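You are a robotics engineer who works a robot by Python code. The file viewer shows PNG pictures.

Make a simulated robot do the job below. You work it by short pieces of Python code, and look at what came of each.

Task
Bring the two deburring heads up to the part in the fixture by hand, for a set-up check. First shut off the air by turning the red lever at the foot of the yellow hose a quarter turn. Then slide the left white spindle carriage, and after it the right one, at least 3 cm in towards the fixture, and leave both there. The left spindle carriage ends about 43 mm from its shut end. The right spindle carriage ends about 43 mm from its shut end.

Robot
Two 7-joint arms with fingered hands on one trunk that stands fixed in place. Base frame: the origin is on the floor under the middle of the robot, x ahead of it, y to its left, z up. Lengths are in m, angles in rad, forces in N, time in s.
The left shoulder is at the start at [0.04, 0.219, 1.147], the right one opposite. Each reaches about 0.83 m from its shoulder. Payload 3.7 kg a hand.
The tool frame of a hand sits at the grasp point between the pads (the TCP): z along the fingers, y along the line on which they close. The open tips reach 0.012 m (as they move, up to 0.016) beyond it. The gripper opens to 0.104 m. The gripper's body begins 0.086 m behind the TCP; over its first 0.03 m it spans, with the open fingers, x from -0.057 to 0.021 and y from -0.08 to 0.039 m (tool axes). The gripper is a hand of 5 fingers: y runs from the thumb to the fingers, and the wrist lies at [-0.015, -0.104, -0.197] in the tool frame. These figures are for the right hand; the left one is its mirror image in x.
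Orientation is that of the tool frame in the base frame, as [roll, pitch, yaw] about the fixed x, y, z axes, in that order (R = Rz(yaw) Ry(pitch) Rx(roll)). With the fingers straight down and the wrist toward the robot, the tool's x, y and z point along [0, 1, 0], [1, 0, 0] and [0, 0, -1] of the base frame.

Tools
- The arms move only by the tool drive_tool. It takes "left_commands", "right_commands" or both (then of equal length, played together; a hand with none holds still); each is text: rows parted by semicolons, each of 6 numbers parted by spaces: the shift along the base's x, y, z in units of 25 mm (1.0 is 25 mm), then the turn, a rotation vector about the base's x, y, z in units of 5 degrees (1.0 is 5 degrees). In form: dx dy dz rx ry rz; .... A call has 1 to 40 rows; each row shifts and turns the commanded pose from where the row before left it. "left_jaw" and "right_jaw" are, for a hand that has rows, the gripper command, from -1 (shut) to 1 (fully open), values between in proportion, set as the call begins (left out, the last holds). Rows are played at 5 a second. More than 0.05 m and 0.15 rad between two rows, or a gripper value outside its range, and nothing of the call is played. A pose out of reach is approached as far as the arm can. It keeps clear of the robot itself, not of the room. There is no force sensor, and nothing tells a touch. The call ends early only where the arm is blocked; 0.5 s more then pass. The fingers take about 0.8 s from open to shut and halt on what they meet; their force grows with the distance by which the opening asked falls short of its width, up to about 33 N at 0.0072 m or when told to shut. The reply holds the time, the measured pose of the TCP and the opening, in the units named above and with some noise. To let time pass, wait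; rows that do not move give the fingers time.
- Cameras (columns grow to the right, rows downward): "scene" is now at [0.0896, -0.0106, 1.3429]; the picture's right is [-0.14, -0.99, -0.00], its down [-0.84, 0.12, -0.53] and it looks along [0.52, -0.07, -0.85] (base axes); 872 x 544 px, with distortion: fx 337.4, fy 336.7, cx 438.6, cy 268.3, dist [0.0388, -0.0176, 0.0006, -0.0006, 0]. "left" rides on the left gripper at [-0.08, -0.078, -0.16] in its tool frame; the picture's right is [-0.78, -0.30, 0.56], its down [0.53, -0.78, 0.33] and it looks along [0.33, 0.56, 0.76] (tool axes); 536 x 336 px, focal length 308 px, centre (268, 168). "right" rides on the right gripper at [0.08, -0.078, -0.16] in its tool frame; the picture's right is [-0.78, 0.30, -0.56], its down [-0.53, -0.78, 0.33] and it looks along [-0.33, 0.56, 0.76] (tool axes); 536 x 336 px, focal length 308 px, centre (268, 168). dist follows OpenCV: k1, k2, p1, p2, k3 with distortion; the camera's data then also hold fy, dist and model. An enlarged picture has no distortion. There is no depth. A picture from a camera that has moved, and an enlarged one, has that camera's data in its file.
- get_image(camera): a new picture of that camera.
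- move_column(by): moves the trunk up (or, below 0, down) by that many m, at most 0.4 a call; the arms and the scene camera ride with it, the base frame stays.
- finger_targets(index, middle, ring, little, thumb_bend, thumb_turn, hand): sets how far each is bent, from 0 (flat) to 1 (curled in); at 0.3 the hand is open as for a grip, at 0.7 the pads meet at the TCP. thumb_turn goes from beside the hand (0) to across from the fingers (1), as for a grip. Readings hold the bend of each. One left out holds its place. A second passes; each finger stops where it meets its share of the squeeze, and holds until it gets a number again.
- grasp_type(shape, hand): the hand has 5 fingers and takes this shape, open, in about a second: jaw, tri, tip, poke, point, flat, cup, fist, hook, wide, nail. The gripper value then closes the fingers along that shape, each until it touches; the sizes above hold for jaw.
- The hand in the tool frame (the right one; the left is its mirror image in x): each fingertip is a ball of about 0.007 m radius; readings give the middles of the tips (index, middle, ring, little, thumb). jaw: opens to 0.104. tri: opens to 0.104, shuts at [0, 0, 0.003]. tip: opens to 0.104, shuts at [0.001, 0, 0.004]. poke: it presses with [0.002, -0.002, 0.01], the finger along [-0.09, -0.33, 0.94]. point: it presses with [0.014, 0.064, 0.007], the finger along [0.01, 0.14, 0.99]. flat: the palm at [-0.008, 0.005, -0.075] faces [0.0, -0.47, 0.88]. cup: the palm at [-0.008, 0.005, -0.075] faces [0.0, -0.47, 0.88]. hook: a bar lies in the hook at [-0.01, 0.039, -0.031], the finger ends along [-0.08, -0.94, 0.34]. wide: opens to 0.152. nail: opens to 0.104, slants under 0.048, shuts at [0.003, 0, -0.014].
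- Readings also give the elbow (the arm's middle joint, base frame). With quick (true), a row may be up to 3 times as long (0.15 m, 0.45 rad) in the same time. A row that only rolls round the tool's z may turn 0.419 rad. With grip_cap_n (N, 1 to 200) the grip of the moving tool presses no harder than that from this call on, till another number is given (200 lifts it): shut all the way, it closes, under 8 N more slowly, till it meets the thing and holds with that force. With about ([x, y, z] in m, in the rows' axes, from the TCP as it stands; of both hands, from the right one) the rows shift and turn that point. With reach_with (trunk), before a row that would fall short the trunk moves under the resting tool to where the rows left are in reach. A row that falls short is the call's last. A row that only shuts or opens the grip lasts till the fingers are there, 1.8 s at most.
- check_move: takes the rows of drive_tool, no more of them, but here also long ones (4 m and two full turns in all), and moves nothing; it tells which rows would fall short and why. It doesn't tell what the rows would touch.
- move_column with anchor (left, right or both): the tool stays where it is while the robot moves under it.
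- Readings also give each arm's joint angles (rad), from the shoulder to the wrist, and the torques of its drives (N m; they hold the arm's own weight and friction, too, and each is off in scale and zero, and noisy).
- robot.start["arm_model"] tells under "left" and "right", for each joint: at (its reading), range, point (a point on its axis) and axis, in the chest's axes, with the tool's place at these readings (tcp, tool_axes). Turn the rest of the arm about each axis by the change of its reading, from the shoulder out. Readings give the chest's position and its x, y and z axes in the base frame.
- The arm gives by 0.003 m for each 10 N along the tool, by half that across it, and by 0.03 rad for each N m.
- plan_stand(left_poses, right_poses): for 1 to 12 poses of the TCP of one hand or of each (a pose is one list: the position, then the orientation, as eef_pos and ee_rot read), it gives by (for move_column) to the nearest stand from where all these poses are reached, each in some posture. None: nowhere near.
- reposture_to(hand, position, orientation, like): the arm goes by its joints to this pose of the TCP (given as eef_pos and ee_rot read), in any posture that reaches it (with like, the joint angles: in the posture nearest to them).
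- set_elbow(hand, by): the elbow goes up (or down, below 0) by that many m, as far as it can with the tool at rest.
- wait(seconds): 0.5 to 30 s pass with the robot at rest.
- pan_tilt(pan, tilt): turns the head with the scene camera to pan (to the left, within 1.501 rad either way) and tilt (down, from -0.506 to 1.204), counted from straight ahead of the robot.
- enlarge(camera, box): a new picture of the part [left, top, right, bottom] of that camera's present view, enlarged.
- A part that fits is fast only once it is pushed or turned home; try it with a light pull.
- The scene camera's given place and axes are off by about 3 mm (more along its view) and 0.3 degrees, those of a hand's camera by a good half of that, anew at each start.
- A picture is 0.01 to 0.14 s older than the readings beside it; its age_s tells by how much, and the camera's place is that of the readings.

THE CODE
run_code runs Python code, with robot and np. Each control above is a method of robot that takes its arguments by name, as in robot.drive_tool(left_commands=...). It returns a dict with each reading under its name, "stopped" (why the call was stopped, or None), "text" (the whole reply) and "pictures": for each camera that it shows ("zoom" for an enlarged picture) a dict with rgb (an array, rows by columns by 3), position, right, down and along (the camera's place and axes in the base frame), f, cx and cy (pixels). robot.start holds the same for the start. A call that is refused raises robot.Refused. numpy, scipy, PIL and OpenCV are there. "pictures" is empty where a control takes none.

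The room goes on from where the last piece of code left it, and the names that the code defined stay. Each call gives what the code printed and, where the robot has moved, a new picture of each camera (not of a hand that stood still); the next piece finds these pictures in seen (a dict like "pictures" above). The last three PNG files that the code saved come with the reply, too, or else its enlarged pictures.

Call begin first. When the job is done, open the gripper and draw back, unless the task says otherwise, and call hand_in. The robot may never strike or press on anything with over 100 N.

Request:
begin()

```text
The code runs in /workdir/runs/start0.
time_s: 0.0
left_eef_pos: [0.5109, 0.0569, 1.2055]
left_ee_rot: [-3.139, 0.0, 1.572]
left_width: 0.1037
left_shape: jaw
left_bend: [0.3, 0.3, 0.3, 0.3, 0.3, 0.97]
left_fingertips: [[-0.0061, 0.0574, 0.003], [0.0114, 0.0591, 0.0044], [0.028, 0.0595, -0.0002], [0.0433, 0.0572, -0.0193], [-0.0003, -0.0582, 0.0022]]
left_joint angles: [1.916, 0.356, -1.176, 1.517, 1.265, -1.829, 1.066]
left_joint torques: [16.05, -0.98, 6.63, -1.47, -0.97, 0.52, -0.11]
left_elbow: [0.3245, 0.313, 1.2578]
right_eef_pos: [0.3001, -0.202, 1.1249]
right_ee_rot: [-3.14, -0.001, 1.57]
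right_width: 0.1036
right_shape: jaw
right_bend: [0.3, 0.3, 0.3, 0.3, 0.3, 0.97]
right_fingertips: [[0.0061, 0.0583, 0.0026], [-0.0108, 0.0588, 0.0037], [-0.0279, 0.0588, -0.0002], [-0.0427, 0.0574, -0.0187], [-0.0004, -0.0596, 0.0024]]
right_joint angles: [0.19, 2.327, 0.525, 2.489, -1.171, 1.023, -1.967]
right_joint torques: [2.93, 6.05, 3.6, -5.76, -0.58, -0.32, 0.07]
right_elbow: [0.0155, -0.4445, 1.3698]
trunk travel left (down, up): [-0.384, 0.088]
chest position: [0.0013, -0.0025, 1.1464]
chest axes: [[1.0, 0.0, -0.0011], [0.0, 1.0, 0.0008], [0.0011, -0.0008, 1.0]]
head pan, tilt: [-0.14, 1.014]
at 0 s; pictures: scene, right, left
```

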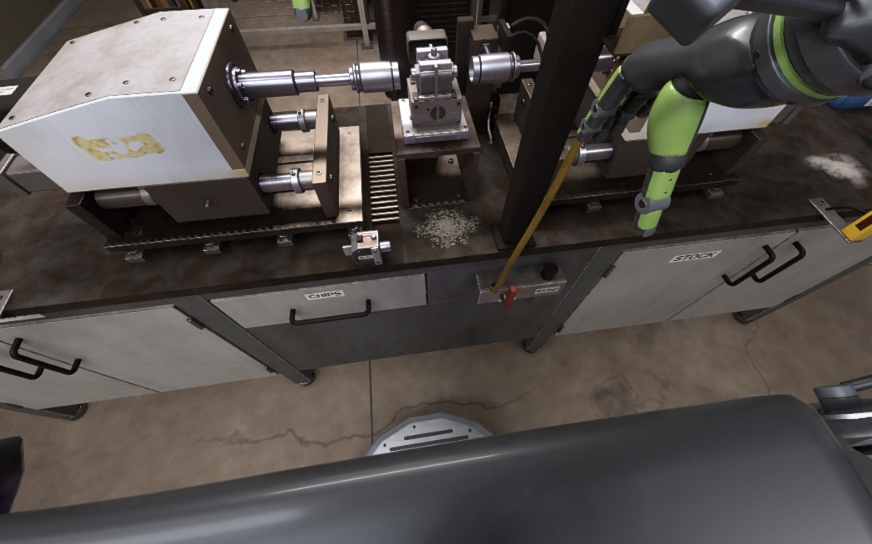

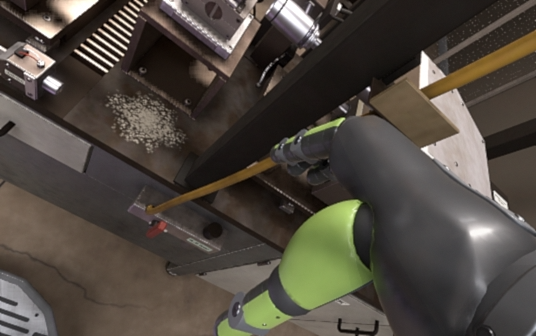

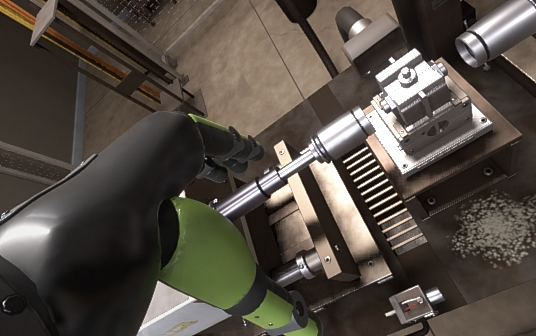

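```python
print(robot.start.keys())
print(robot.start['arm_model'])
for k,v in robot.start['pictures'].items():
    print(k,{a:b for a,b in v.items() if a!='rgb'})
r=robot.enlarge(camera='scene',box=[450,230,590,330])
r=robot.enlarge(camera='scene',box=[0,0,440,280])
r=robot.enlarge(camera='scene',box=[430,0,872,280])
```

```text
dict_keys(['stopped', 'text', 'time_s', 'left_eef_pos', 'left_ee_rot', 'left_width', 'left_shape', 'left_bend', 'left_fingertips', 'left_joint angles', 'left_joint torques', 'left_elbow', 'right_eef_pos', 'right_ee_rot', 'right_width', 'right_shape', 'right_bend', 'right_fingertips', 'right_joint angles', 'right_joint torques', 'right_elbow', 'trunk travel left (down, up)', 'chest position', 'chest axes', 'head pan, tilt', 'pictures', 'arm_model'])
{'left': {'at': [1.91602, 0.35605, -1.17688, 1.51617, 1.26501, -1.8298, 1.0664], 'range': [[-1.15192, 2.96706], [-0.40143, 2.56563], [-2.56563, 2.56563], [0.03491, 2.51327], [-2.86234, 2.86234], [-2.00713, 2.00713], [-3.00197, 3.00197]], 'point': [[0.0387, 0.1515, 0.0005], [0.0387, 0.2201, 0.0005], [0.1226, 0.2532, 0.0307], [0.3218, 0.3134, 0.1107], [0.3599, 0.2421, 0.1622], [0.4038, 0.0739, 0.2593], [0.4369, 0.0739, 0.2154]], 'axis': [[0.0, -1.0, 0.0008], [-0.3394, 0.0008, 0.9406], [-0.8817, -0.3487, -0.3178], [0.4392, -0.3604, -0.8229], [-0.2203, 0.8448, -0.4876], [-0.6983, -0.4856, -0.5258], [-0.6019, 0.0007, 0.7986]], 'slides': [False, False, False, False, False, False, False], 'tcp': [0.5083, 0.0587, 0.0621], 'tool_axes': [[-0.0017, 1.0, -0.0022], [1.0, 0.0017, 0.0001], [0.0001, -0.0022, -1.0]]}, 'right': {'at': [0.19024, 2.32635, 0.52604, 2.48936, -1.17129, 1.02241, -1.96646], 'range': [[-1.15192, 2.96706], [-0.40143, 2.56563], [-2.56563, 2.56563], [0.03491, 2.51327], [-2.86234, 2.86234], [-2.00713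, 2.00713], [-3.00197, 3.00197]], 'point': [[0.0387, -0.1497, 0.0008], [0.0387, -0.2182, 0.0008], [0.0263, -0.2874, 0.0649], [0.0129, -0.442, 0.225], [0.0778, -0.3716, 0.2211], [0.1926, -0.2149, 0.1777], [0.2258, -0.2149, 0.1338]], 'axis': [[0.0, -1.0, 0.0008], [-0.9817, -0.0002, -0.1902], [-0.1304, -0.7273, 0.6738], [-0.6126, 0.5935, 0.522], [0.5768, 0.7872, -0.218], [-0.736, 0.3852, -0.5567], [0.603, -0.0005, -0.7977]], 'slides': [False, False, False, False, False, False, False], 'tcp': [0.2974, -0.2, -0.0194], 'tool_axes': [[0.0001, 1.0, -0.0006], [1.0, -0.0001, 0.0015], [0.0015, -0.0006, -1.0]]}}
scene {'position': array([ 0.0896, -0.0106,  1.3429]), 'right': array([-1.390e-01, -9.903e-01, -6.000e-04]), 'down': array([-0.8409,  0.1183, -0.5281]), 'along': array([ 0.523 , -0.0728, -0.8492]), 'f': 337.4, 'cx': 438.6, 'cy': 268.3, 'fy': 336.7, 'dist': array([ 0.0388, -0.0176,  0.0006, -0.0006,  0.    ]), 'model': 'radial', 'age_s': 0.039}
right {'position': array([ 0.2212, -0.1223,  1.2865]), 'right': array([ 0.2967, -0.7759,  0.5568]), 'down': array([-0.7761, -0.5356, -0.3327]), 'along': array([ 0.5564, -0.3334, -0.761 ]), 'f': 307.7, 'cx': 268.0, 'cy': 168.0, 'age_s': 0.033}
left {'position': array([ 0.4326, -0.0235,  1.3658]), 'right': array([-0.2976, -0.7762, -0.5558]), 'down': array([-0.7777,  0.5348, -0.3304]), 'along': array([ 0.5538,  0.3339, -0.7627]), 'f': 307.7, 'cx': 268.0, 'cy': 168.0, 'age_s': 0.044}
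at 0 s; pictures: 002_zoom.png, 003_zoom.png, 004_zoom.png
```

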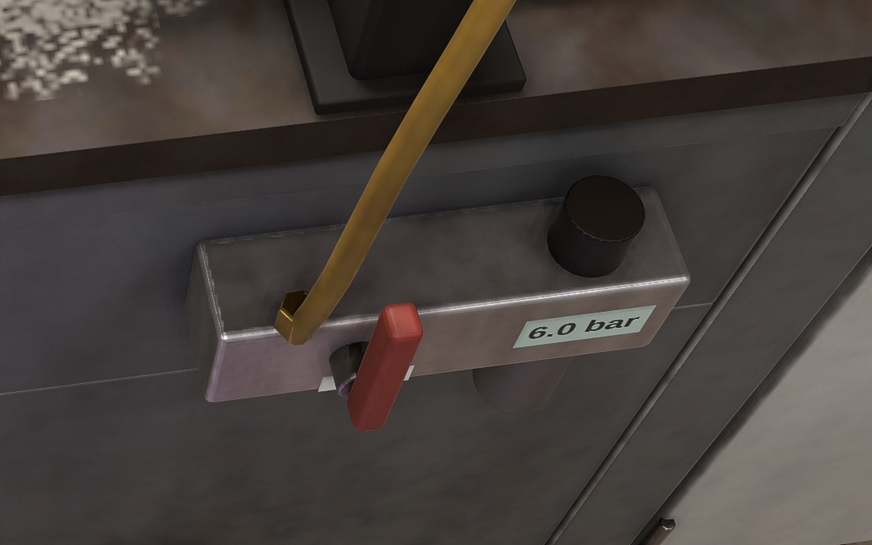

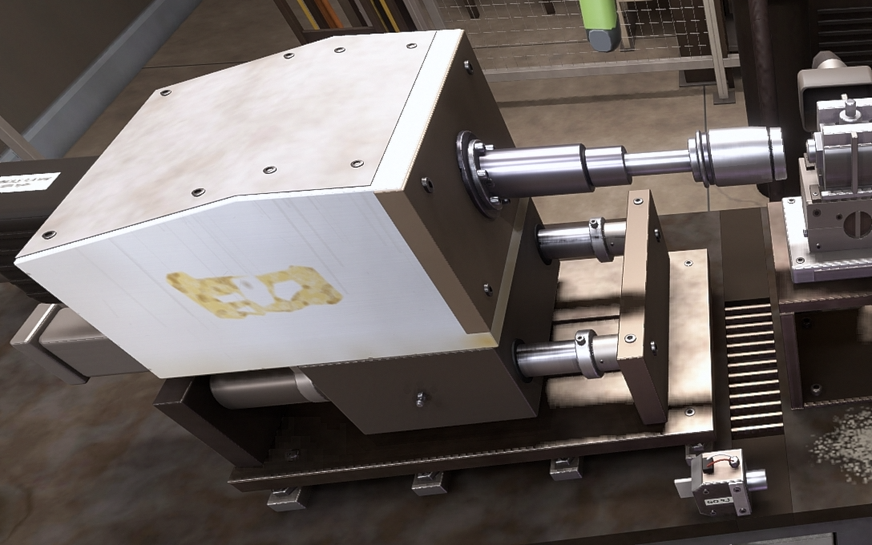

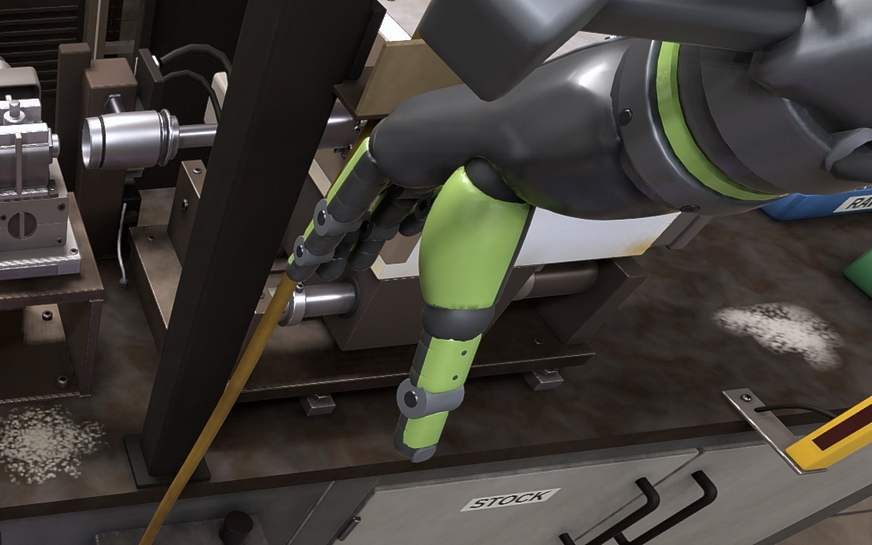

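```python
import cv2, json
from PIL import Image, ImageDraw
from scipy.spatial.transform import Rotation as Rot
def ray(p,u,v):
    fx=p['f']; fy=p.get('fy',fx)
    if p.get('dist') is not None and np.any(p['dist']):
        K=np.array([[fx,0,p['cx']],[0,fy,p['cy']],[0,0,1]])
        x,y=cv2.undistortPoints(np.array([[[u,v]]],float),K,np.array(p['dist'],float))[0,0]
    else:
        x,y=(u-p['cx'])/fx,(v-p['cy'])/fy
    d=np.array(p['along'])+x*np.array(p['right'])+y*np.array(p['down'])
    return np.array(p['position']),d/np.linalg.norm(d)
def proj(p,P):
    P=np.array(P,float)-p['position']
    c=np.array([P@p['right'],P@p['down'],P@p['along']])
    fx=p['f']; fy=p.get('fy',fx)
    K=np.array([[fx,0,p['cx']],[0,fy,p['cy']],[0,0,1]])
    d=np.array(p['dist'],float) if p.get('dist') is not None else np.zeros(5)
    return cv2.projectPoints(c.reshape(1,3),np.zeros(3),np.zeros(3),K,d)[0][0,0]
def tri(*obs):
    A=np.zeros((3,3));b=np.zeros(3);rs=[]
    for p,u,v in obs:
        o,d=ray(p,u,v);M=np.eye(3)-np.outer(d,d);A+=M;b+=M@o;rs.append((o,M))
    X=np.linalg.solve(A,b)
    return X.round(4),[round(float(np.linalg.norm(M@(X-o))),4) for o,M in rs]
def onplane(p,u,v,ax,val):
    o,d=ray(p,u,v);t=(val-o[ax])/d[ax];return (o+t*d).round(4)
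S0=robot.start['pictures']
print('lever top',tri((S0['scene'],514,288),(S0['right'],163,226)))
print('hose foot',tri((S0['scene'],495,289),(S0['right'],148,209)))
print('knob',tri((S0['scene'],550,268),(S0['right'],214,229)))
print('little thing',tri((S0['scene'],388,245),(S0['right'],57,90),(S0['left'],441,294)))
print('fixture nut',tri((S0['scene'],432,48),(S0['left'],407,72)))
print('left head end',tri((S0['scene'],397,76),(S0['left'],368,118)))
r1=robot.enlarge(camera='right',box=[110,170,240,270])
r2=robot.enlarge(camera='left',box=[200,60,460,300])
```

```text
lever top (array([ 0.3907, -0.2106,  0.739 ]), [0.0042, 0.0042])
hose foot (array([ 0.4158, -0.1801,  0.6992]), [0.0013, 0.0013])
knob (array([ 0.4369, -0.3046,  0.7227]), [0.0033, 0.0033])
little thing (array([0.4632, 0.0275, 0.8302]), [0.0065, 0.0066, 0.0007])
fixture nut (array([ 0.6384, -0.079 ,  1.0826]), [0.0015, 0.0015])
left head end (array([ 0.6453, -0.0232,  1.0415]), [0.0022, 0.0022])
at 0 s; pictures: 005_zoom.png, 006_zoom.png
```

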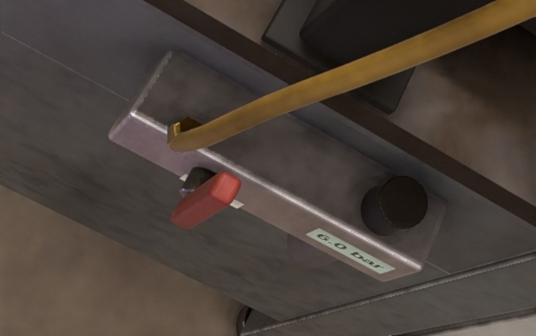

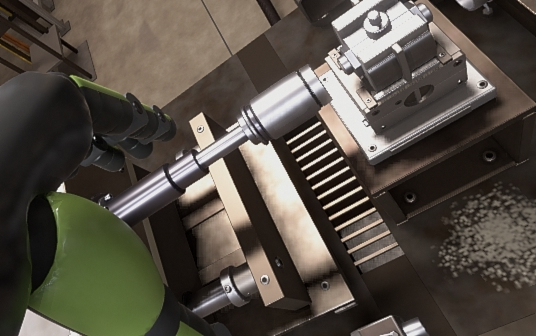

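```python
def save(p,name): Image.fromarray(p['rgb']).save(name)
views={}
for nm,pan,tilt in [('up',0,0.35),('R',-0.75,0.7),('L',0.7,0.7)]:
    robot.pan_tilt(pan=pan,tilt=tilt)
    p=robot.get_image(camera='scene')['pictures']['scene'];views[nm]=p;save(p,nm+'.png')
```

```text
at 5 s; pictures: scene, up.png, R.png, L.png
```

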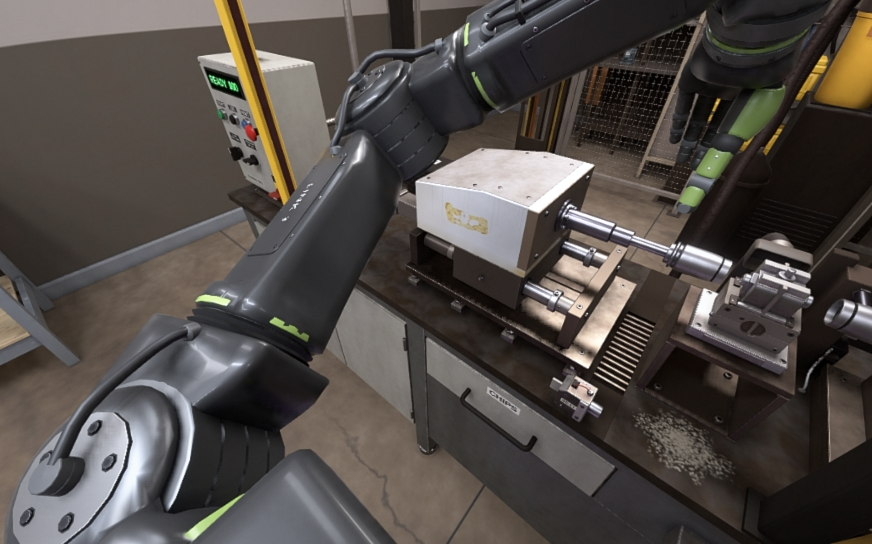

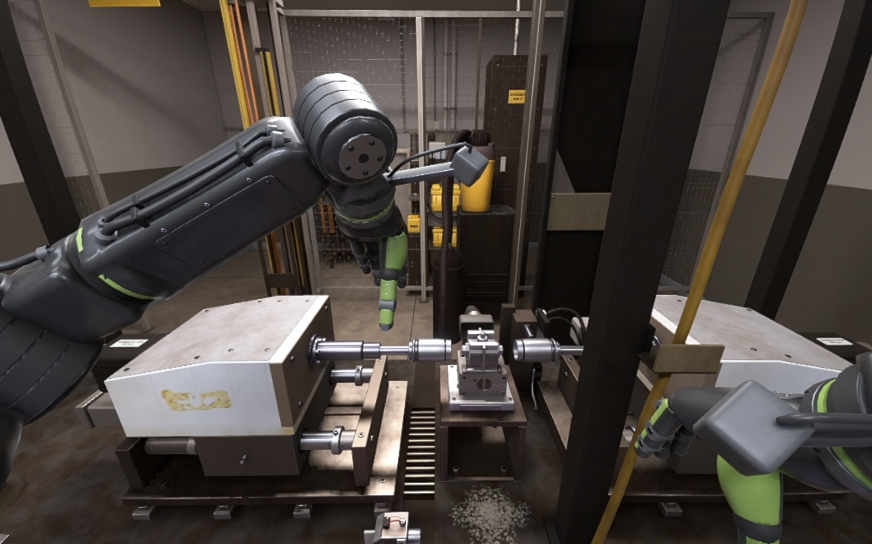

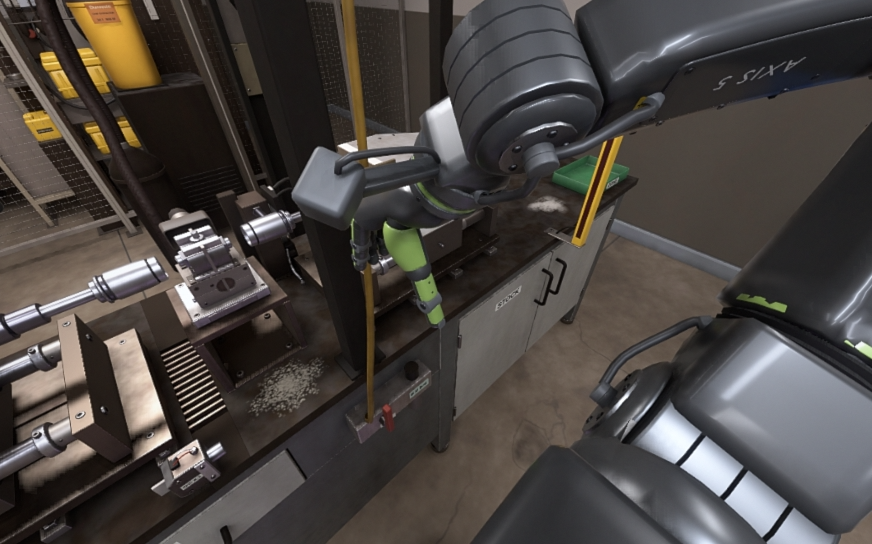

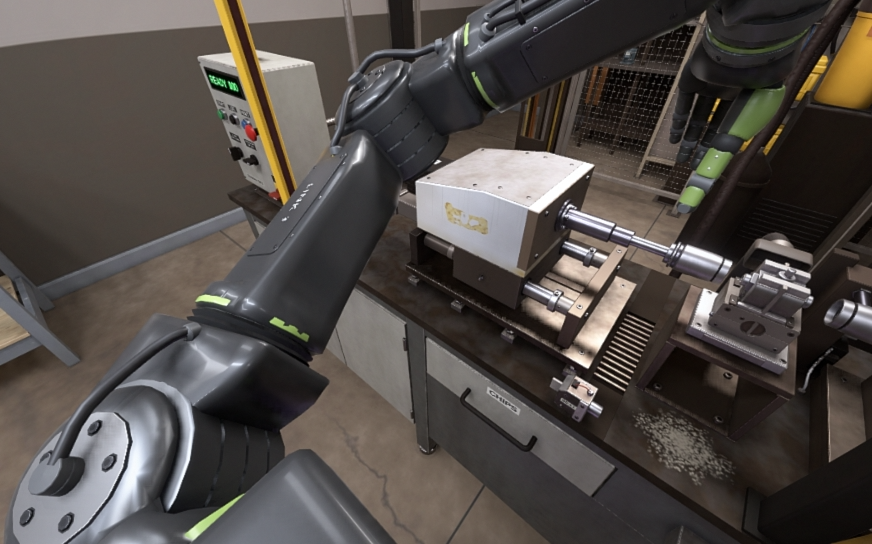

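```python
def zoom(cam,box,name=None):
    p=robot.enlarge(camera=cam,box=[int(b) for b in box])['pictures']['zoom']
    if name: views[name]=p
    return p
robot.pan_tilt(pan=0.35,tilt=0.6)
p=robot.get_image(camera='scene')['pictures']['scene'];views['L2']=p
print({a:b for a,b in p.items() if a!='rgb'})
zoom('scene',[150,130,470,330],'L2a')
zoom('scene',[380,180,700,380],'L2b')
```

```text
{'position': array([0.1044, 0.0295, 1.3756]), 'right': array([ 0.345 , -0.9386, -0.0011]), 'down': array([-0.5328, -0.1949, -0.8235]), 'along': array([ 0.7727,  0.2847, -0.5673]), 'f': 337.4, 'cx': 438.6, 'cy': 268.3, 'fy': 336.7, 'dist': array([ 0.0388, -0.0176,  0.0006, -0.0006,  0.    ]), 'model': 'radial', 'age_s': 0.028}
at 6 s; pictures: scene, 016_zoom.png, 017_zoom.png
```

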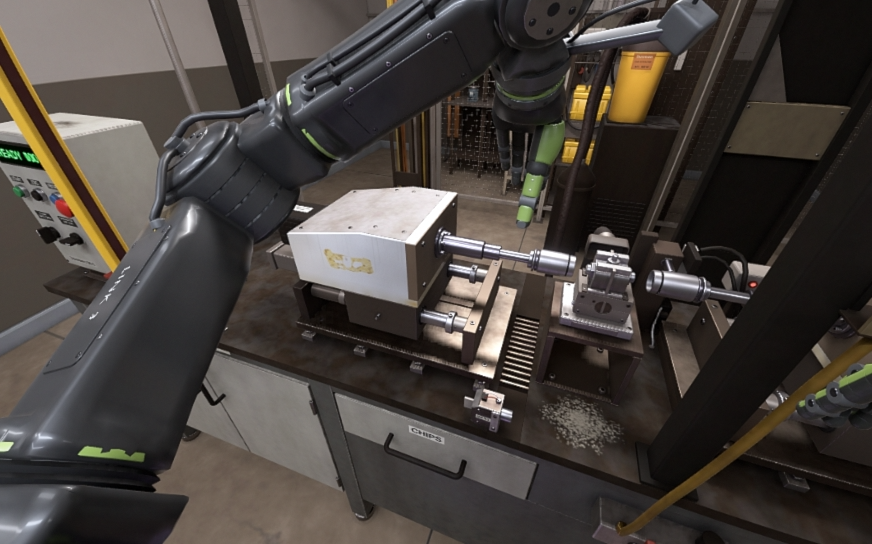

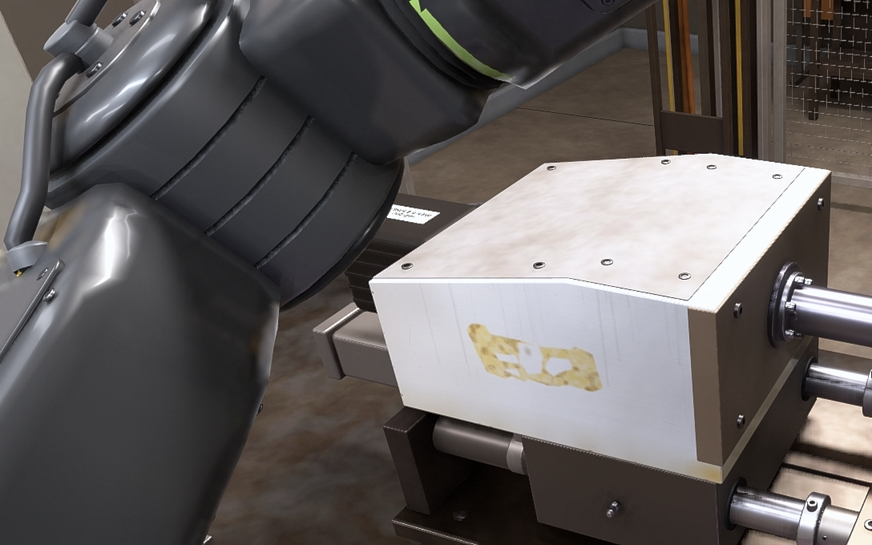

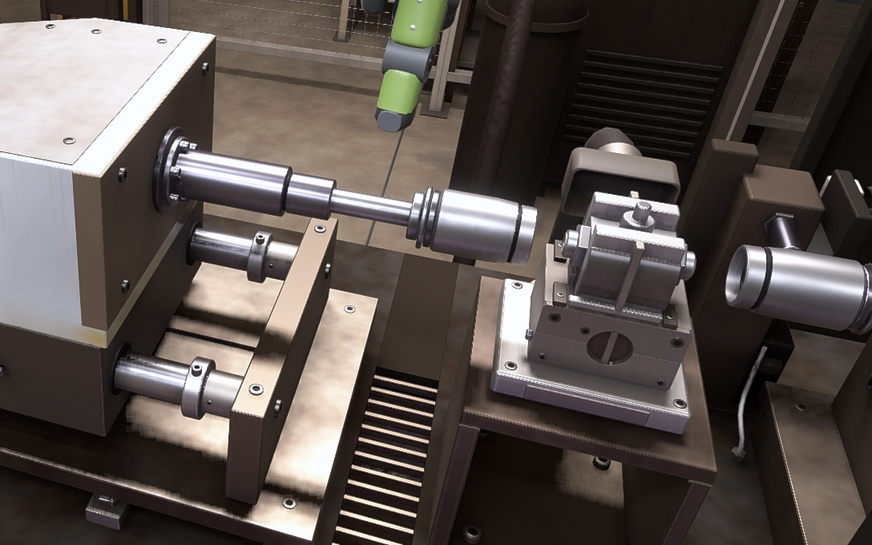

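```python
last={}
def upd(r):
    global last
    if 'left_eef_pos' in r: last=r
    return r
def rd():
    return upd(robot.wait(seconds=0.5))
def pose(h,r=None):
    r=r or last
    return np.array(r[h+'_eef_pos']),Rot.from_euler('xyz',r[h+'_ee_rot'])
def rows(dp,dr,step=0.02,astep=0.08,n=None):
    dp=np.array(dp,float);dr=np.array(dr,float)
    n=n or max(1,int(np.ceil(max(np.linalg.norm(dp)/step,np.linalg.norm(dr)/astep))))
    row=' '.join('%.5f'%x for x in list(dp/n/0.025)+list(dr/n/np.radians(5)))
    return [row]*n
def rows_to(h,P,R=None,**k):
    p,r=pose(h)
    dr=np.zeros(3) if R is None else (R*r.inv()).as_rotvec()
    return rows(np.array(P)-p,dr,**k)
def show(r,h):
    print('stopped:',r['stopped'],'| t',r['time_s'],h,r[h+'_eef_pos'],r[h+'_ee_rot'],'w',r[h+'_width'],'\n  q',r[h+'_joint angles'],'elbow',r[h+'_elbow'],'\n  tq',r[h+'_joint torques'],'chest',r['chest position'])
def drive(h,rw,quiet=False,**k):
    r=upd(robot.drive_tool(**{h+'_commands':';'.join(rw)},**k))
    if not quiet: show(r,h)
    return r
def chk(h,rw):
    r=robot.check_move(**{h+'_commands':';'.join(rw)});print(r['text']);return r
def axesR(y,z):
    z=np.array(z,float);z/=np.linalg.norm(z);y=np.array(y,float);y-=z*(y@z);y/=np.linalg.norm(y)
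    return Rot.from_matrix(np.c_[np.cross(y,z),y,z])
AM=robot.start['arm_model']
def fk(h,q,chest=None):
    m=AM[h];T=np.eye(4);pts=[];axs=[]
    for i in range(7):
        a=np.array(m['axis'][i]);a/=np.linalg.norm(a);p=np.array(m['point'][i])
        pts.append((T@np.r_[p,1])[:3]);axs.append(T[:3,:3]@a)
        R=Rot.from_rotvec(a*(q[i]-m['at'][i])).as_matrix();M=np.eye(4);M[:3,:3]=R;M[:3,3]=p-R@p;T=T@M
    tcp=(T@np.r_[m['tcp'],1])[:3];Rt=T[:3,:3]@np.array(m['tool_axes']).T
    c=np.array(chest if chest is not None else last['chest position'])
    return tcp+c,Rt,np.array(pts)+c,np.array(axs)
r=rd()
print(fk('right',r['right_joint angles'])[:3])
chk('left',rows_to('left',[0.32,0.25,1.2]))
chk('right',rows_to('right',[0.25,-0.27,1.0]))
```

```text
(array([ 0.29944491, -0.20208355,  1.1273815 ]), array([[-3.42155847e-04,  9.99999670e-01,  1.67454820e-03],
       [ 9.99999664e-01,  3.39645112e-04,  9.62462129e-04],
       [ 9.61739388e-04,  1.67481548e-03, -9.99999440e-01]]), array([[ 0.0401    , -0.1522    ,  1.1472    ],
       [ 0.04009988, -0.2207    ,  1.1472    ],
       [ 0.02783491, -0.28985753,  1.21137178],
       [ 0.01476261, -0.44434227,  1.37161007],
       [ 0.07971204, -0.37398572,  1.36774893],
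       [ 0.19461715, -0.21733767,  1.32443964],
       [ 0.22782481, -0.21725444,  1.28054551]]))
every row is in reach
left fingertips at the last pose, as now bent (base frame): [[0.377, 0.245, 1.199], [0.378, 0.262, 1.198], [0.379, 0.279, 1.202], [0.376, 0.294, 1.221], [0.26, 0.251, 1.2]]
right hand would fall short: row 1, 2, 3, 4, 5, 6, 7, 8 (row 1: joint 4 at its end (1 is at the shoulder); short by 0.011 m and 0.0 rad; the last pose is in reach with the trunk moved by -0.15 m; with reach_with the robot looks for a place from which the rows are in reach)
right fingertips at the last pose, as now bent (base frame): [[0.306, -0.263, 0.998], [0.307, -0.28, 0.997], [0.307, -0.297, 1.001], [0.305, -0.312, 1.02], [0.189, -0.269, 0.999]]
at 7 s; pictures: scene
```

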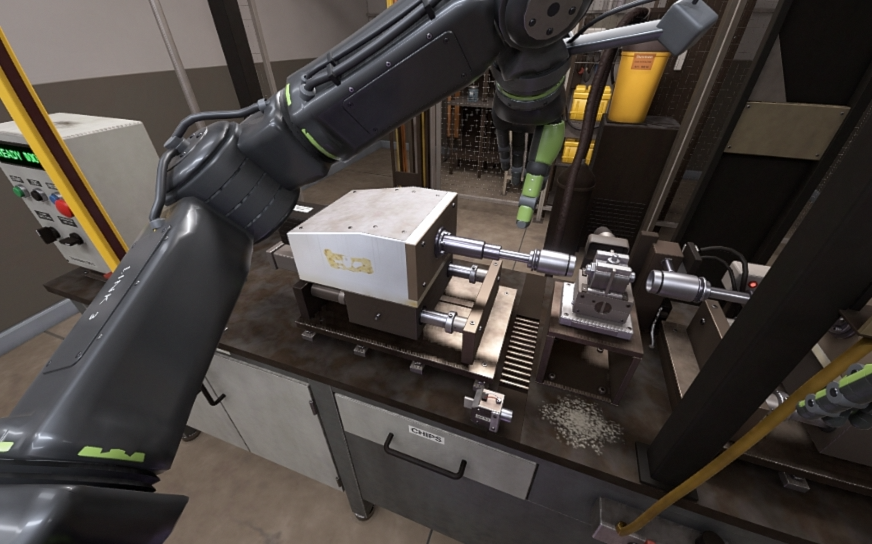

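```python
def line_tri(pa,a1,a2,pb,pts):
    o,d1=ray(pa,*a1);_,d2=ray(pa,*a2);n=np.cross(d1,d2)
    out=[]
    for u,v in pts:
        ob,db=ray(pb,u,v);t=((o-ob)@n)/(db@n);out.append((ob+t*db).round(3))
    return out
print('hose',line_tri(views['up'],(597,540),(690,320),S0['right'],[(200,191),(270,161),(430,92),(530,45)]))
print('post left front edge',line_tri(views['up'],(557,540),(645,0),S0['right'],[(187,165),(400,0)]))
print('bracket',tri((views['up'],724,346),(S0['right'],458,132)),tri((views['up'],660,347),(S0['right'],407,82)))
print('r curtain foot',tri((views['R'],578,243),(S0['scene'],850,238)))
print('Lcar top front corner',tri((views['up'],283,363),(S0['scene'],194,95),(views['L'],544,209),(views['L2'],415,244)))
print('Lcar rear top corner',tri((views['up'],105,379),(S0['scene'],0,131),(views['L'],416,182),(views['L2'],288,234)))
print('Lcar far corner',tri((views['up'],329,295),(S0['scene'],227,8),(views['L'],593,164),(views['L2'],458,193)))
for z in (0.78,0.8,0.82): print(z,onplane(S0['scene'],430,260,2,z),onplane(S0['scene'],700,227,2,z),onplane(S0['scene'],100,297,2,z),onplane(S0['scene'],850,238,2,z))
```

```text
hose [array([ 0.457, -0.232,  0.792]), array([ 0.456, -0.256,  0.98 ]), array([ 0.454, -0.279,  1.187]), array([ 0.437, -0.272,  1.257])]
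post left front edge [array([ 0.473, -0.186,  0.819]), array([ 0.622, -0.258,  1.163])]
bracket (array([ 0.4371, -0.3151,  1.1882]), [0.0017, 0.0017]) (array([ 0.4456, -0.2525,  1.1823]), [0.0022, 0.0022])
r curtain foot (array([ 0.4251, -0.9897,  0.726 ]), [0.0035, 0.0035])
Lcar top front corner (array([0.5039, 0.2125, 1.1178]), [0.0024, 0.0048, 0.005, 0.0018])
Lcar rear top corner (array([0.5425, 0.4958, 1.0634]), [0.0024, 0.0044, 0.0014, 0.0018])
Lcar far corner (array([0.7702, 0.2324, 1.0961]), [0.0008, 0.0017, 0.0028, 0.0026])
0.78 [ 0.458  -0.0446  0.78  ] [ 0.4613 -0.6144  0.78  ] [0.4616 0.5625 0.78  ] [ 0.3921 -0.9016  0.78  ]
0.8 [ 0.4449 -0.0434  0.8   ] [ 0.4481 -0.5929  0.8   ] [0.4484 0.5421 0.8   ] [ 0.3814 -0.8699  0.8   ]
0.82 [ 0.4318 -0.0422  0.82  ] [ 0.4349 -0.5715  0.82  ] [0.4352 0.5218 0.82  ] [ 0.3706 -0.8382  0.82  ]
at 7 s; pictures: none, as the robot has not moved
```

```python
rl=rows_to('left',[0.28,0.30,1.2],step=0.025)
rr=rows_to('right',[0.28,-0.45,1.125],step=0.025)
a=chk('left',rl);b=chk('right',rr)
```

```text
every row is in reach
left fingertips at the last pose, as now bent (base frame): [[0.337, 0.295, 1.199], [0.338, 0.312, 1.198], [0.339, 0.329, 1.202], [0.336, 0.344, 1.221], [0.22, 0.301, 1.2]]
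every row is in reach
right fingertips at the last pose, as now bent (base frame): [[0.336, -0.443, 1.123], [0.337, -0.46, 1.122], [0.337, -0.477, 1.126], [0.335, -0.492, 1.145], [0.219, -0.449, 1.124]]
at 7 s; pictures: scene
```

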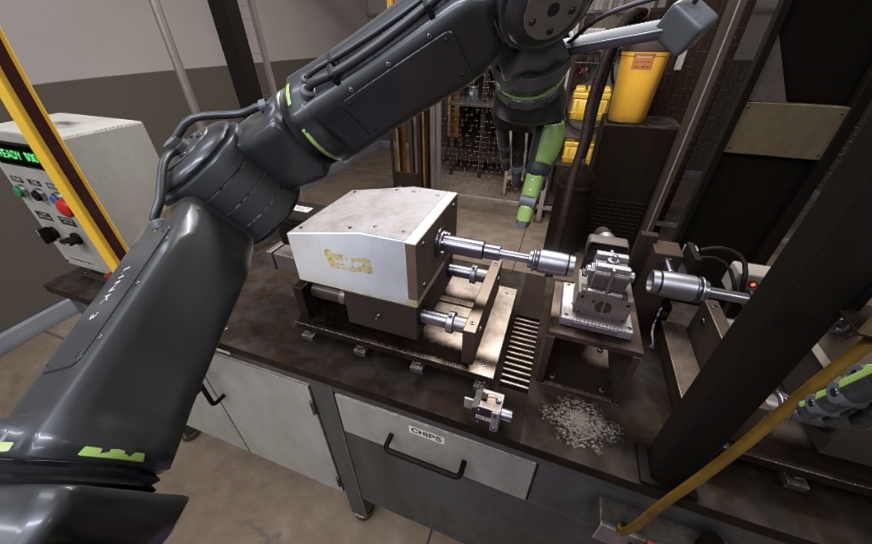

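```python
r=drive('left',rl);views['lh1']=r['pictures'].get('left')
r=drive('right',rr);views['rh1']=r['pictures'].get('right')
robot.pan_tilt(pan=-0.45,tilt=0.6)
views['R2']=robot.get_image(camera='scene')['pictures']['scene']
```

```text
stopped: None | t 10.4 left [0.2776, 0.3005, 1.2026] [-3.139, 0.002, 1.572] w 0.1039 
  q [2.208, 1.346, -1.079, 2.241, 1.887, -1.946, 0.956] elbow [0.1043, 0.5254, 1.208] 
  tq [5.37, -9.19, 4.82, -4.89, -0.82, 0.47, -0.08] chest [-0.0007, 0.0004, 1.1479]
stopped: None | t 13.6 right [0.2786, -0.4493, 1.1266] [-3.14, -0.001, 1.57] w 0.1036 
  q [1.264, 2.079, -0.723, 2.135, -1.239, 1.328, -2.939] elbow [-0.0902, -0.5039, 1.2076] 
  tq [-0.13, 3.42, 6.52, -3.0, -0.15, -0.69, 0.11] chest [-0.0005, 0.0, 1.146]
at 15 s; pictures: scene, right, left
```

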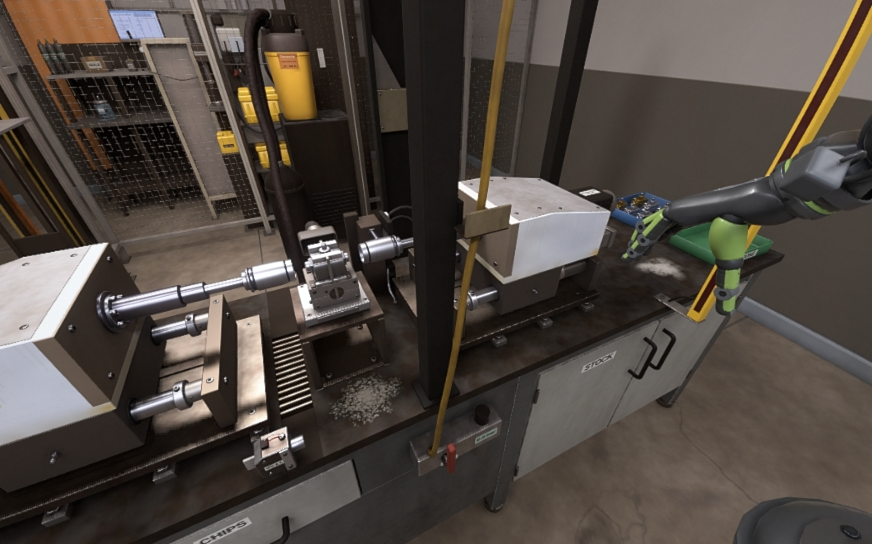

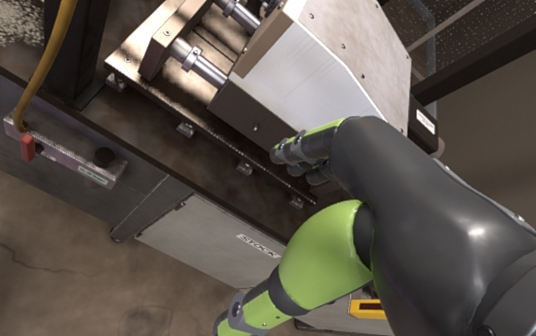

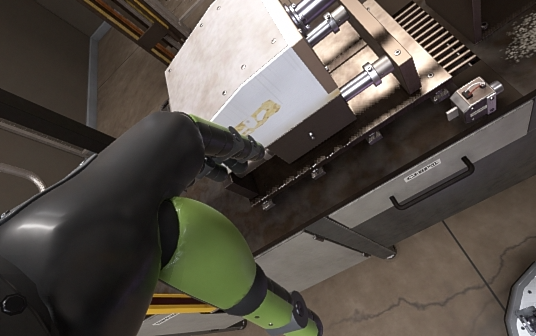

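```python
zoom('scene',[430,160,650,340],'R2a')
zoom('right',[130,0,450,200],'rh1a')
zoom('left',[140,0,460,200],'lh1a')
```

```text
at 15 s; pictures: 031_zoom.png, 032_zoom.png, 033_zoom.png
```

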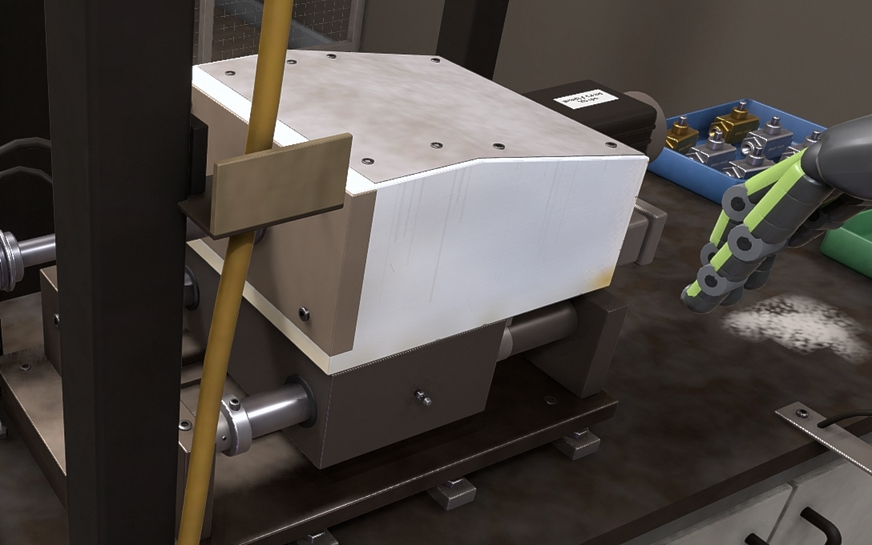

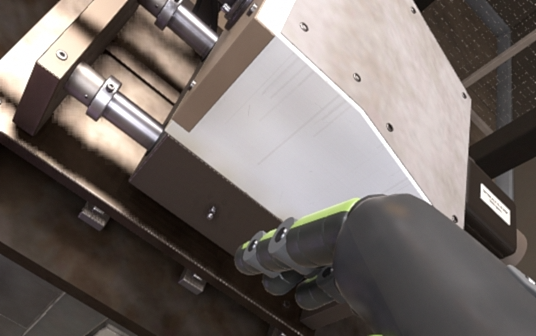

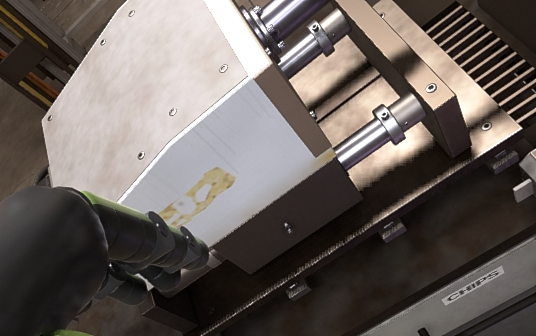

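```python
robot.pan_tilt(pan=0.45,tilt=0.6)
views['L3']=robot.get_image(camera='scene')['pictures']['scene']
zoom('scene',[270,160,590,360],'L3a')
r=upd(robot.move_column(by=-0.30));show(r,'right');show(r,'left')
robot.pan_tilt(pan=0.45,tilt=0.2)
views['L4']=robot.get_image(camera='scene')['pictures']['scene']
zoom('scene',[230,130,550,330],'L4a')
robot.pan_tilt(pan=-0.5,tilt=0.55)
views['R4']=robot.get_image(camera='scene')['pictures']['scene']
c=proj(views['R4'],[0.40,-0.21,0.70]);print(c)
zoom('scene',[c[0]-72,c[1]-45,c[0]+73,c[1]+45],'lev1')
```

```text
stopped: None | t 20.8 right [0.2768, -0.4491, 0.827] [-3.14, -0.001, 1.57] w 0.1036 
  q [1.269, 2.073, -0.723, 2.131, -1.241, 1.333, -2.937] elbow [-0.0909, -0.507, 0.9043] 
  tq [0.51, 4.51, 6.08, -2.55, -0.16, -0.84, 0.01] chest [-0.0016, 0.0001, 0.8466]
stopped: None | t 20.8 left [0.2773, 0.2998, 0.9029] [-3.139, 0.0, 1.572] w 0.1039 
  q [2.251, 1.347, -1.131, 2.238, 1.887, -1.934, 0.951] elbow [0.1037, 0.5237, 0.9105] 
  tq [4.31, -8.46, 4.69, -4.17, -0.94, 0.7, -0.11] chest [-0.0016, 0.0001, 0.8466]
[440.24928164 368.42495748]
at 24 s; pictures: scene, right, left, 036_zoom.png, 040_zoom.png, 043_zoom.png
```

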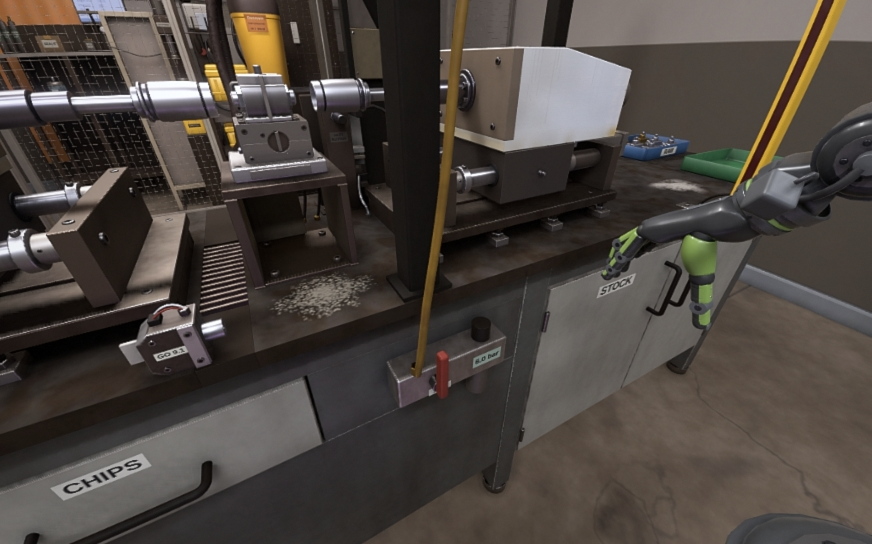

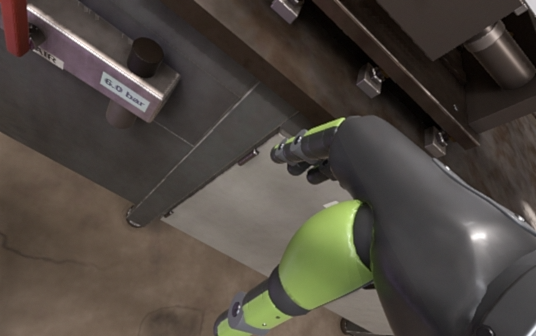

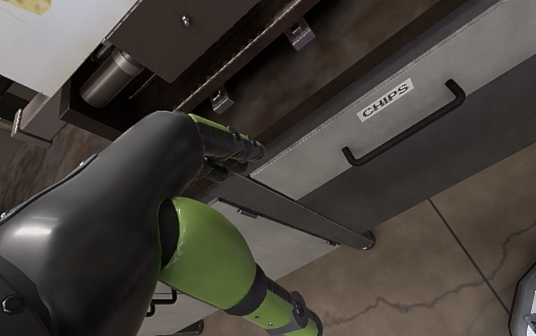

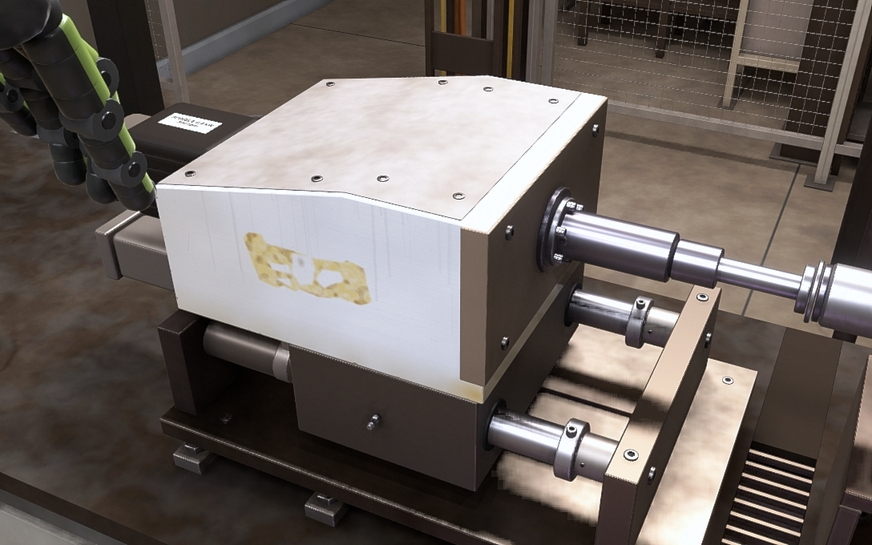

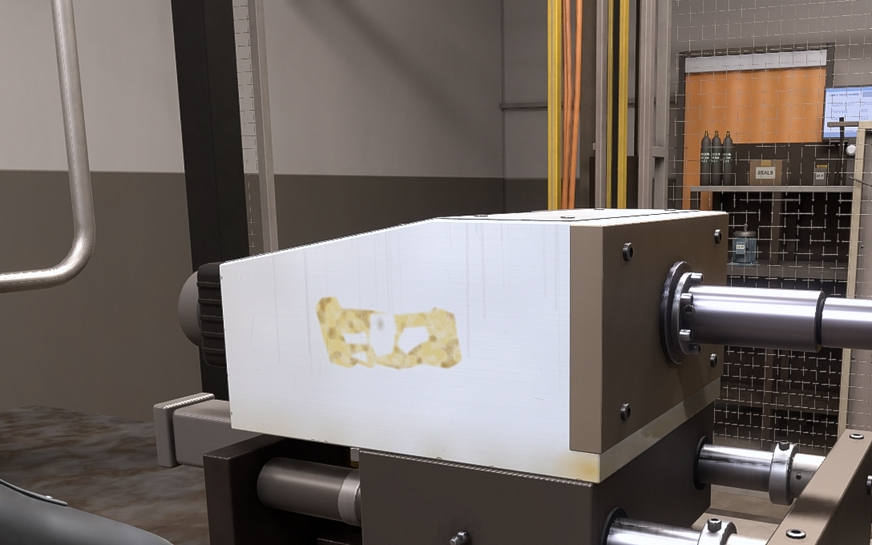

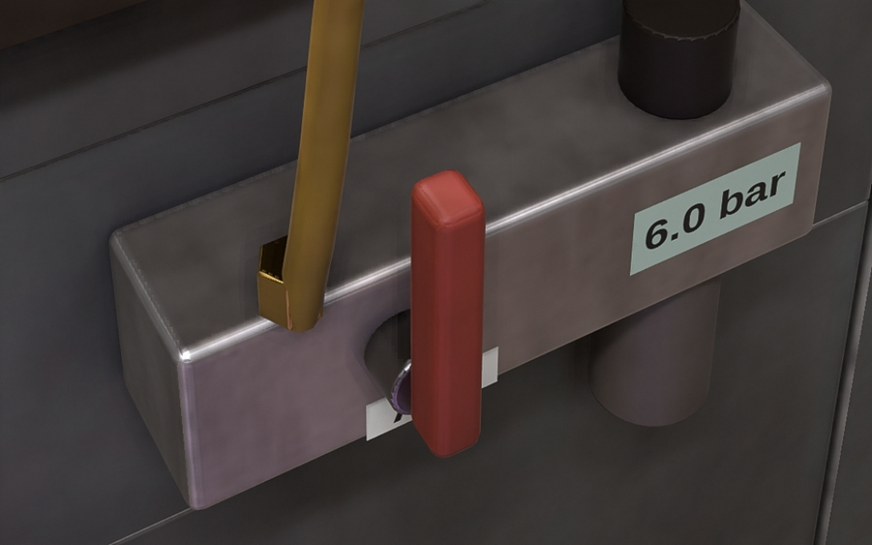

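```python
zoom('right',[0,0,160,100],'lev2')
robot.pan_tilt(pan=-0.65,tilt=0.2)
views['R5']=robot.get_image(camera='scene')['pictures']['scene']
zoom('scene',[340,180,600,340],'R5a')
robot.pan_tilt(pan=-0.1,tilt=0.1)
zoom('scene',[330,200,560,345],'F5a')
```

```text
at 26 s; pictures: scene, 045_zoom.png, 048_zoom.png, 050_zoom.png
```

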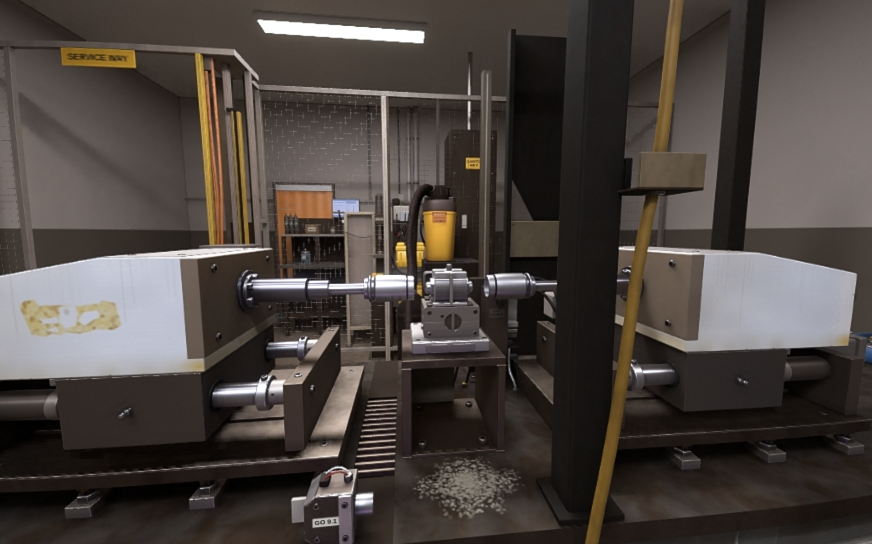

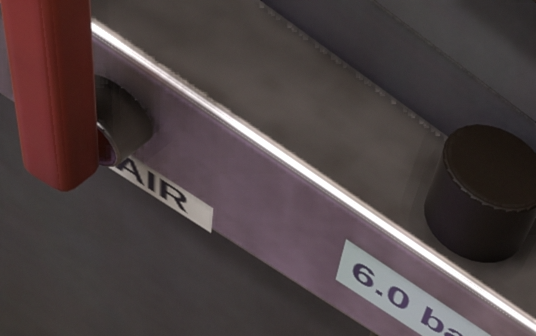

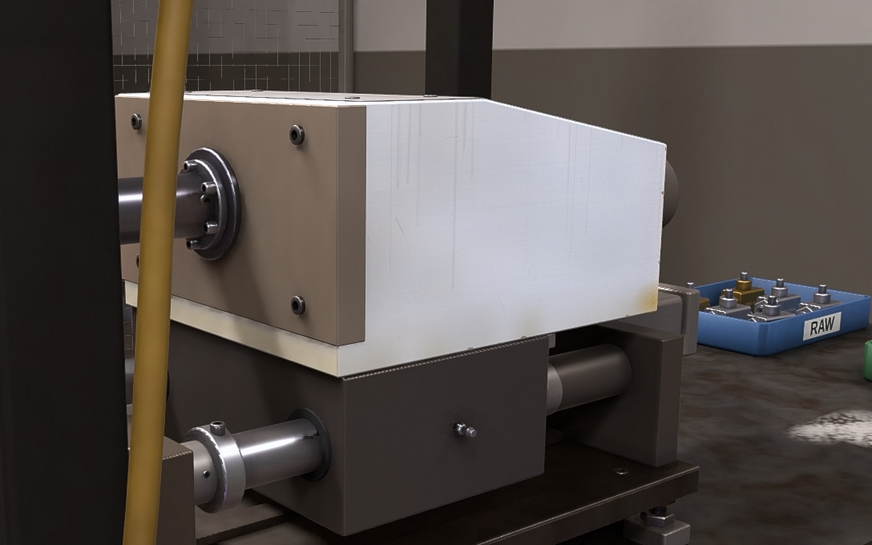

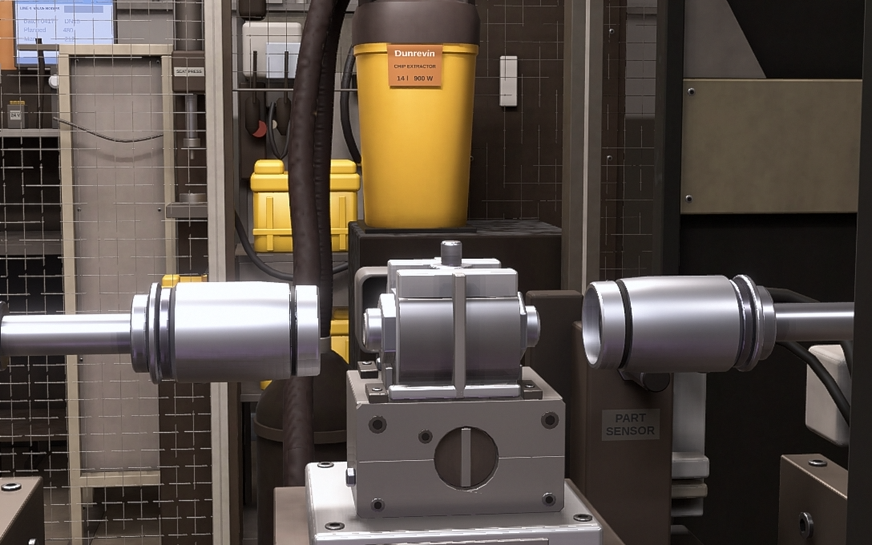

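```python
V=views
print('label 6.0 TL',tri((V['lev1'],635,213),(V['lev2'],346,240)))
print('label 6.0 BL',tri((V['lev1'],631,275),(V['lev2'],336,282)))
print('AIR TR',tri((V['lev1'],498,346),(V['lev2'],213,206)))
print('AIR BR',tri((V['lev1'],497,381),(V['lev2'],212,232)))
print('lever bottom',tri((V['lev1'],455,452),(V['lev2'],50,183)))
print('lever top',tri((V['lev1'],448,198),(V['R2'],451.5,447),(V['rh1'],27,139),(S0['right'],163,226)))
print('--- left car')
print('top front corner',tri((V['L3a'],487,234),(V['L4a'],603,227),(V['lh1a'],274,62)))
print('plate/white top',tri((V['L3a'],460,227),(V['L4a'],570,226),(V['lh1a'],253,79)))
print('rear top',tri((V['L3a'],156,186),(V['L4a'],220,264)))
print('rear bottom',tri((V['L3a'],178,307),(V['L4a'],231,428)))
print('front bottom',tri((V['L3a'],483,404),(V['L4a'],599,483),(V['lh1a'],335,158)))
print('far top',tri((V['L3a'],607,98),(V['L4a'],728,213)))
print('nipple',tri((V['L3a'],371,426),(V['lh1a'],290,230)))
print('endplate bolt',tri((V['L3a'],631,455),(V['L4a'],796,534),(V['lh1a'],431,88)))
print('collar screw',tri((V['L3a'],572,431),(V['L4a'],714,523),(V['lh1a'],383,115)))
print('rear plate corner',tri((V['L3a'],158,327),(V['L4a'],204,455)))
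print('cyl end',tri((V['L3a'],97,231),(V['L4a'],155,406)))
print('--- right car')
print('plate/white top',tri((V['R2a'],376,190),(V['R5a'],366,106),(V['rh1a'],275,37)))
print('rear top',tri((V['R2a'],648,157),(V['R5a'],666,144)))
print('rear bottom',tri((V['R2a'],610,285),(V['R5a'],657,311)))
print('front bottom',tri((V['R2a'],329,375),(V['R5a'],338,377),(V['rh1a'],165,130)))
print('nipple',tri((V['R2a'],428,402),(V['R5a'],472,433),(V['rh1a'],210,216)))
print('collar screw',tri((V['R2a'],235,403),(V['R5a'],218,425),(V['rh1a'],112,86)))
```

```text
label 6.0 TL (array([ 0.419 , -0.2849,  0.663 ]), [0.0029, 0.0029])
label 6.0 BL (array([ 0.4188, -0.2853,  0.6384]), [0.0032, 0.0032])
AIR TR (array([ 0.4192, -0.2419,  0.6341]), [0.0025, 0.0025])
AIR BR (array([ 0.4195, -0.2422,  0.6192]), [0.0027, 0.0027])
lever bottom (array([ 0.3891, -0.2116,  0.6427]), [0.0026, 0.0026])
Traceback (most recent call last):
  File "code12", line 8, in <module>
    print('lever top',tri((V['lev1'],448,198),(V['R2'],451.5,447),(V['rh1'],27,139),(S0['right'],163,226)))
                      ~~~^^^^^^^^^^^^^^^^^^^^^^^^^^^^^^^^^^^^^^^^^^^^^^^^^^^^^^^^^^^^^^^^^^^^^^^^^^^^^^^^^
  File "code2", line 24, in tri
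    o,d=ray(p,u,v);M=np.eye(3)-np.outer(d,d);A+=M;b+=M@o;rs.append((o,M))
        ~~~^^^^^^^
  File "code2", line 6, in ray
    fx=p['f']; fy=p.get('fy',fx)
       ~^^^^^
TypeError: 'NoneType' object is not subscriptable
at 26 s; pictures: none, as the robot has not moved
```

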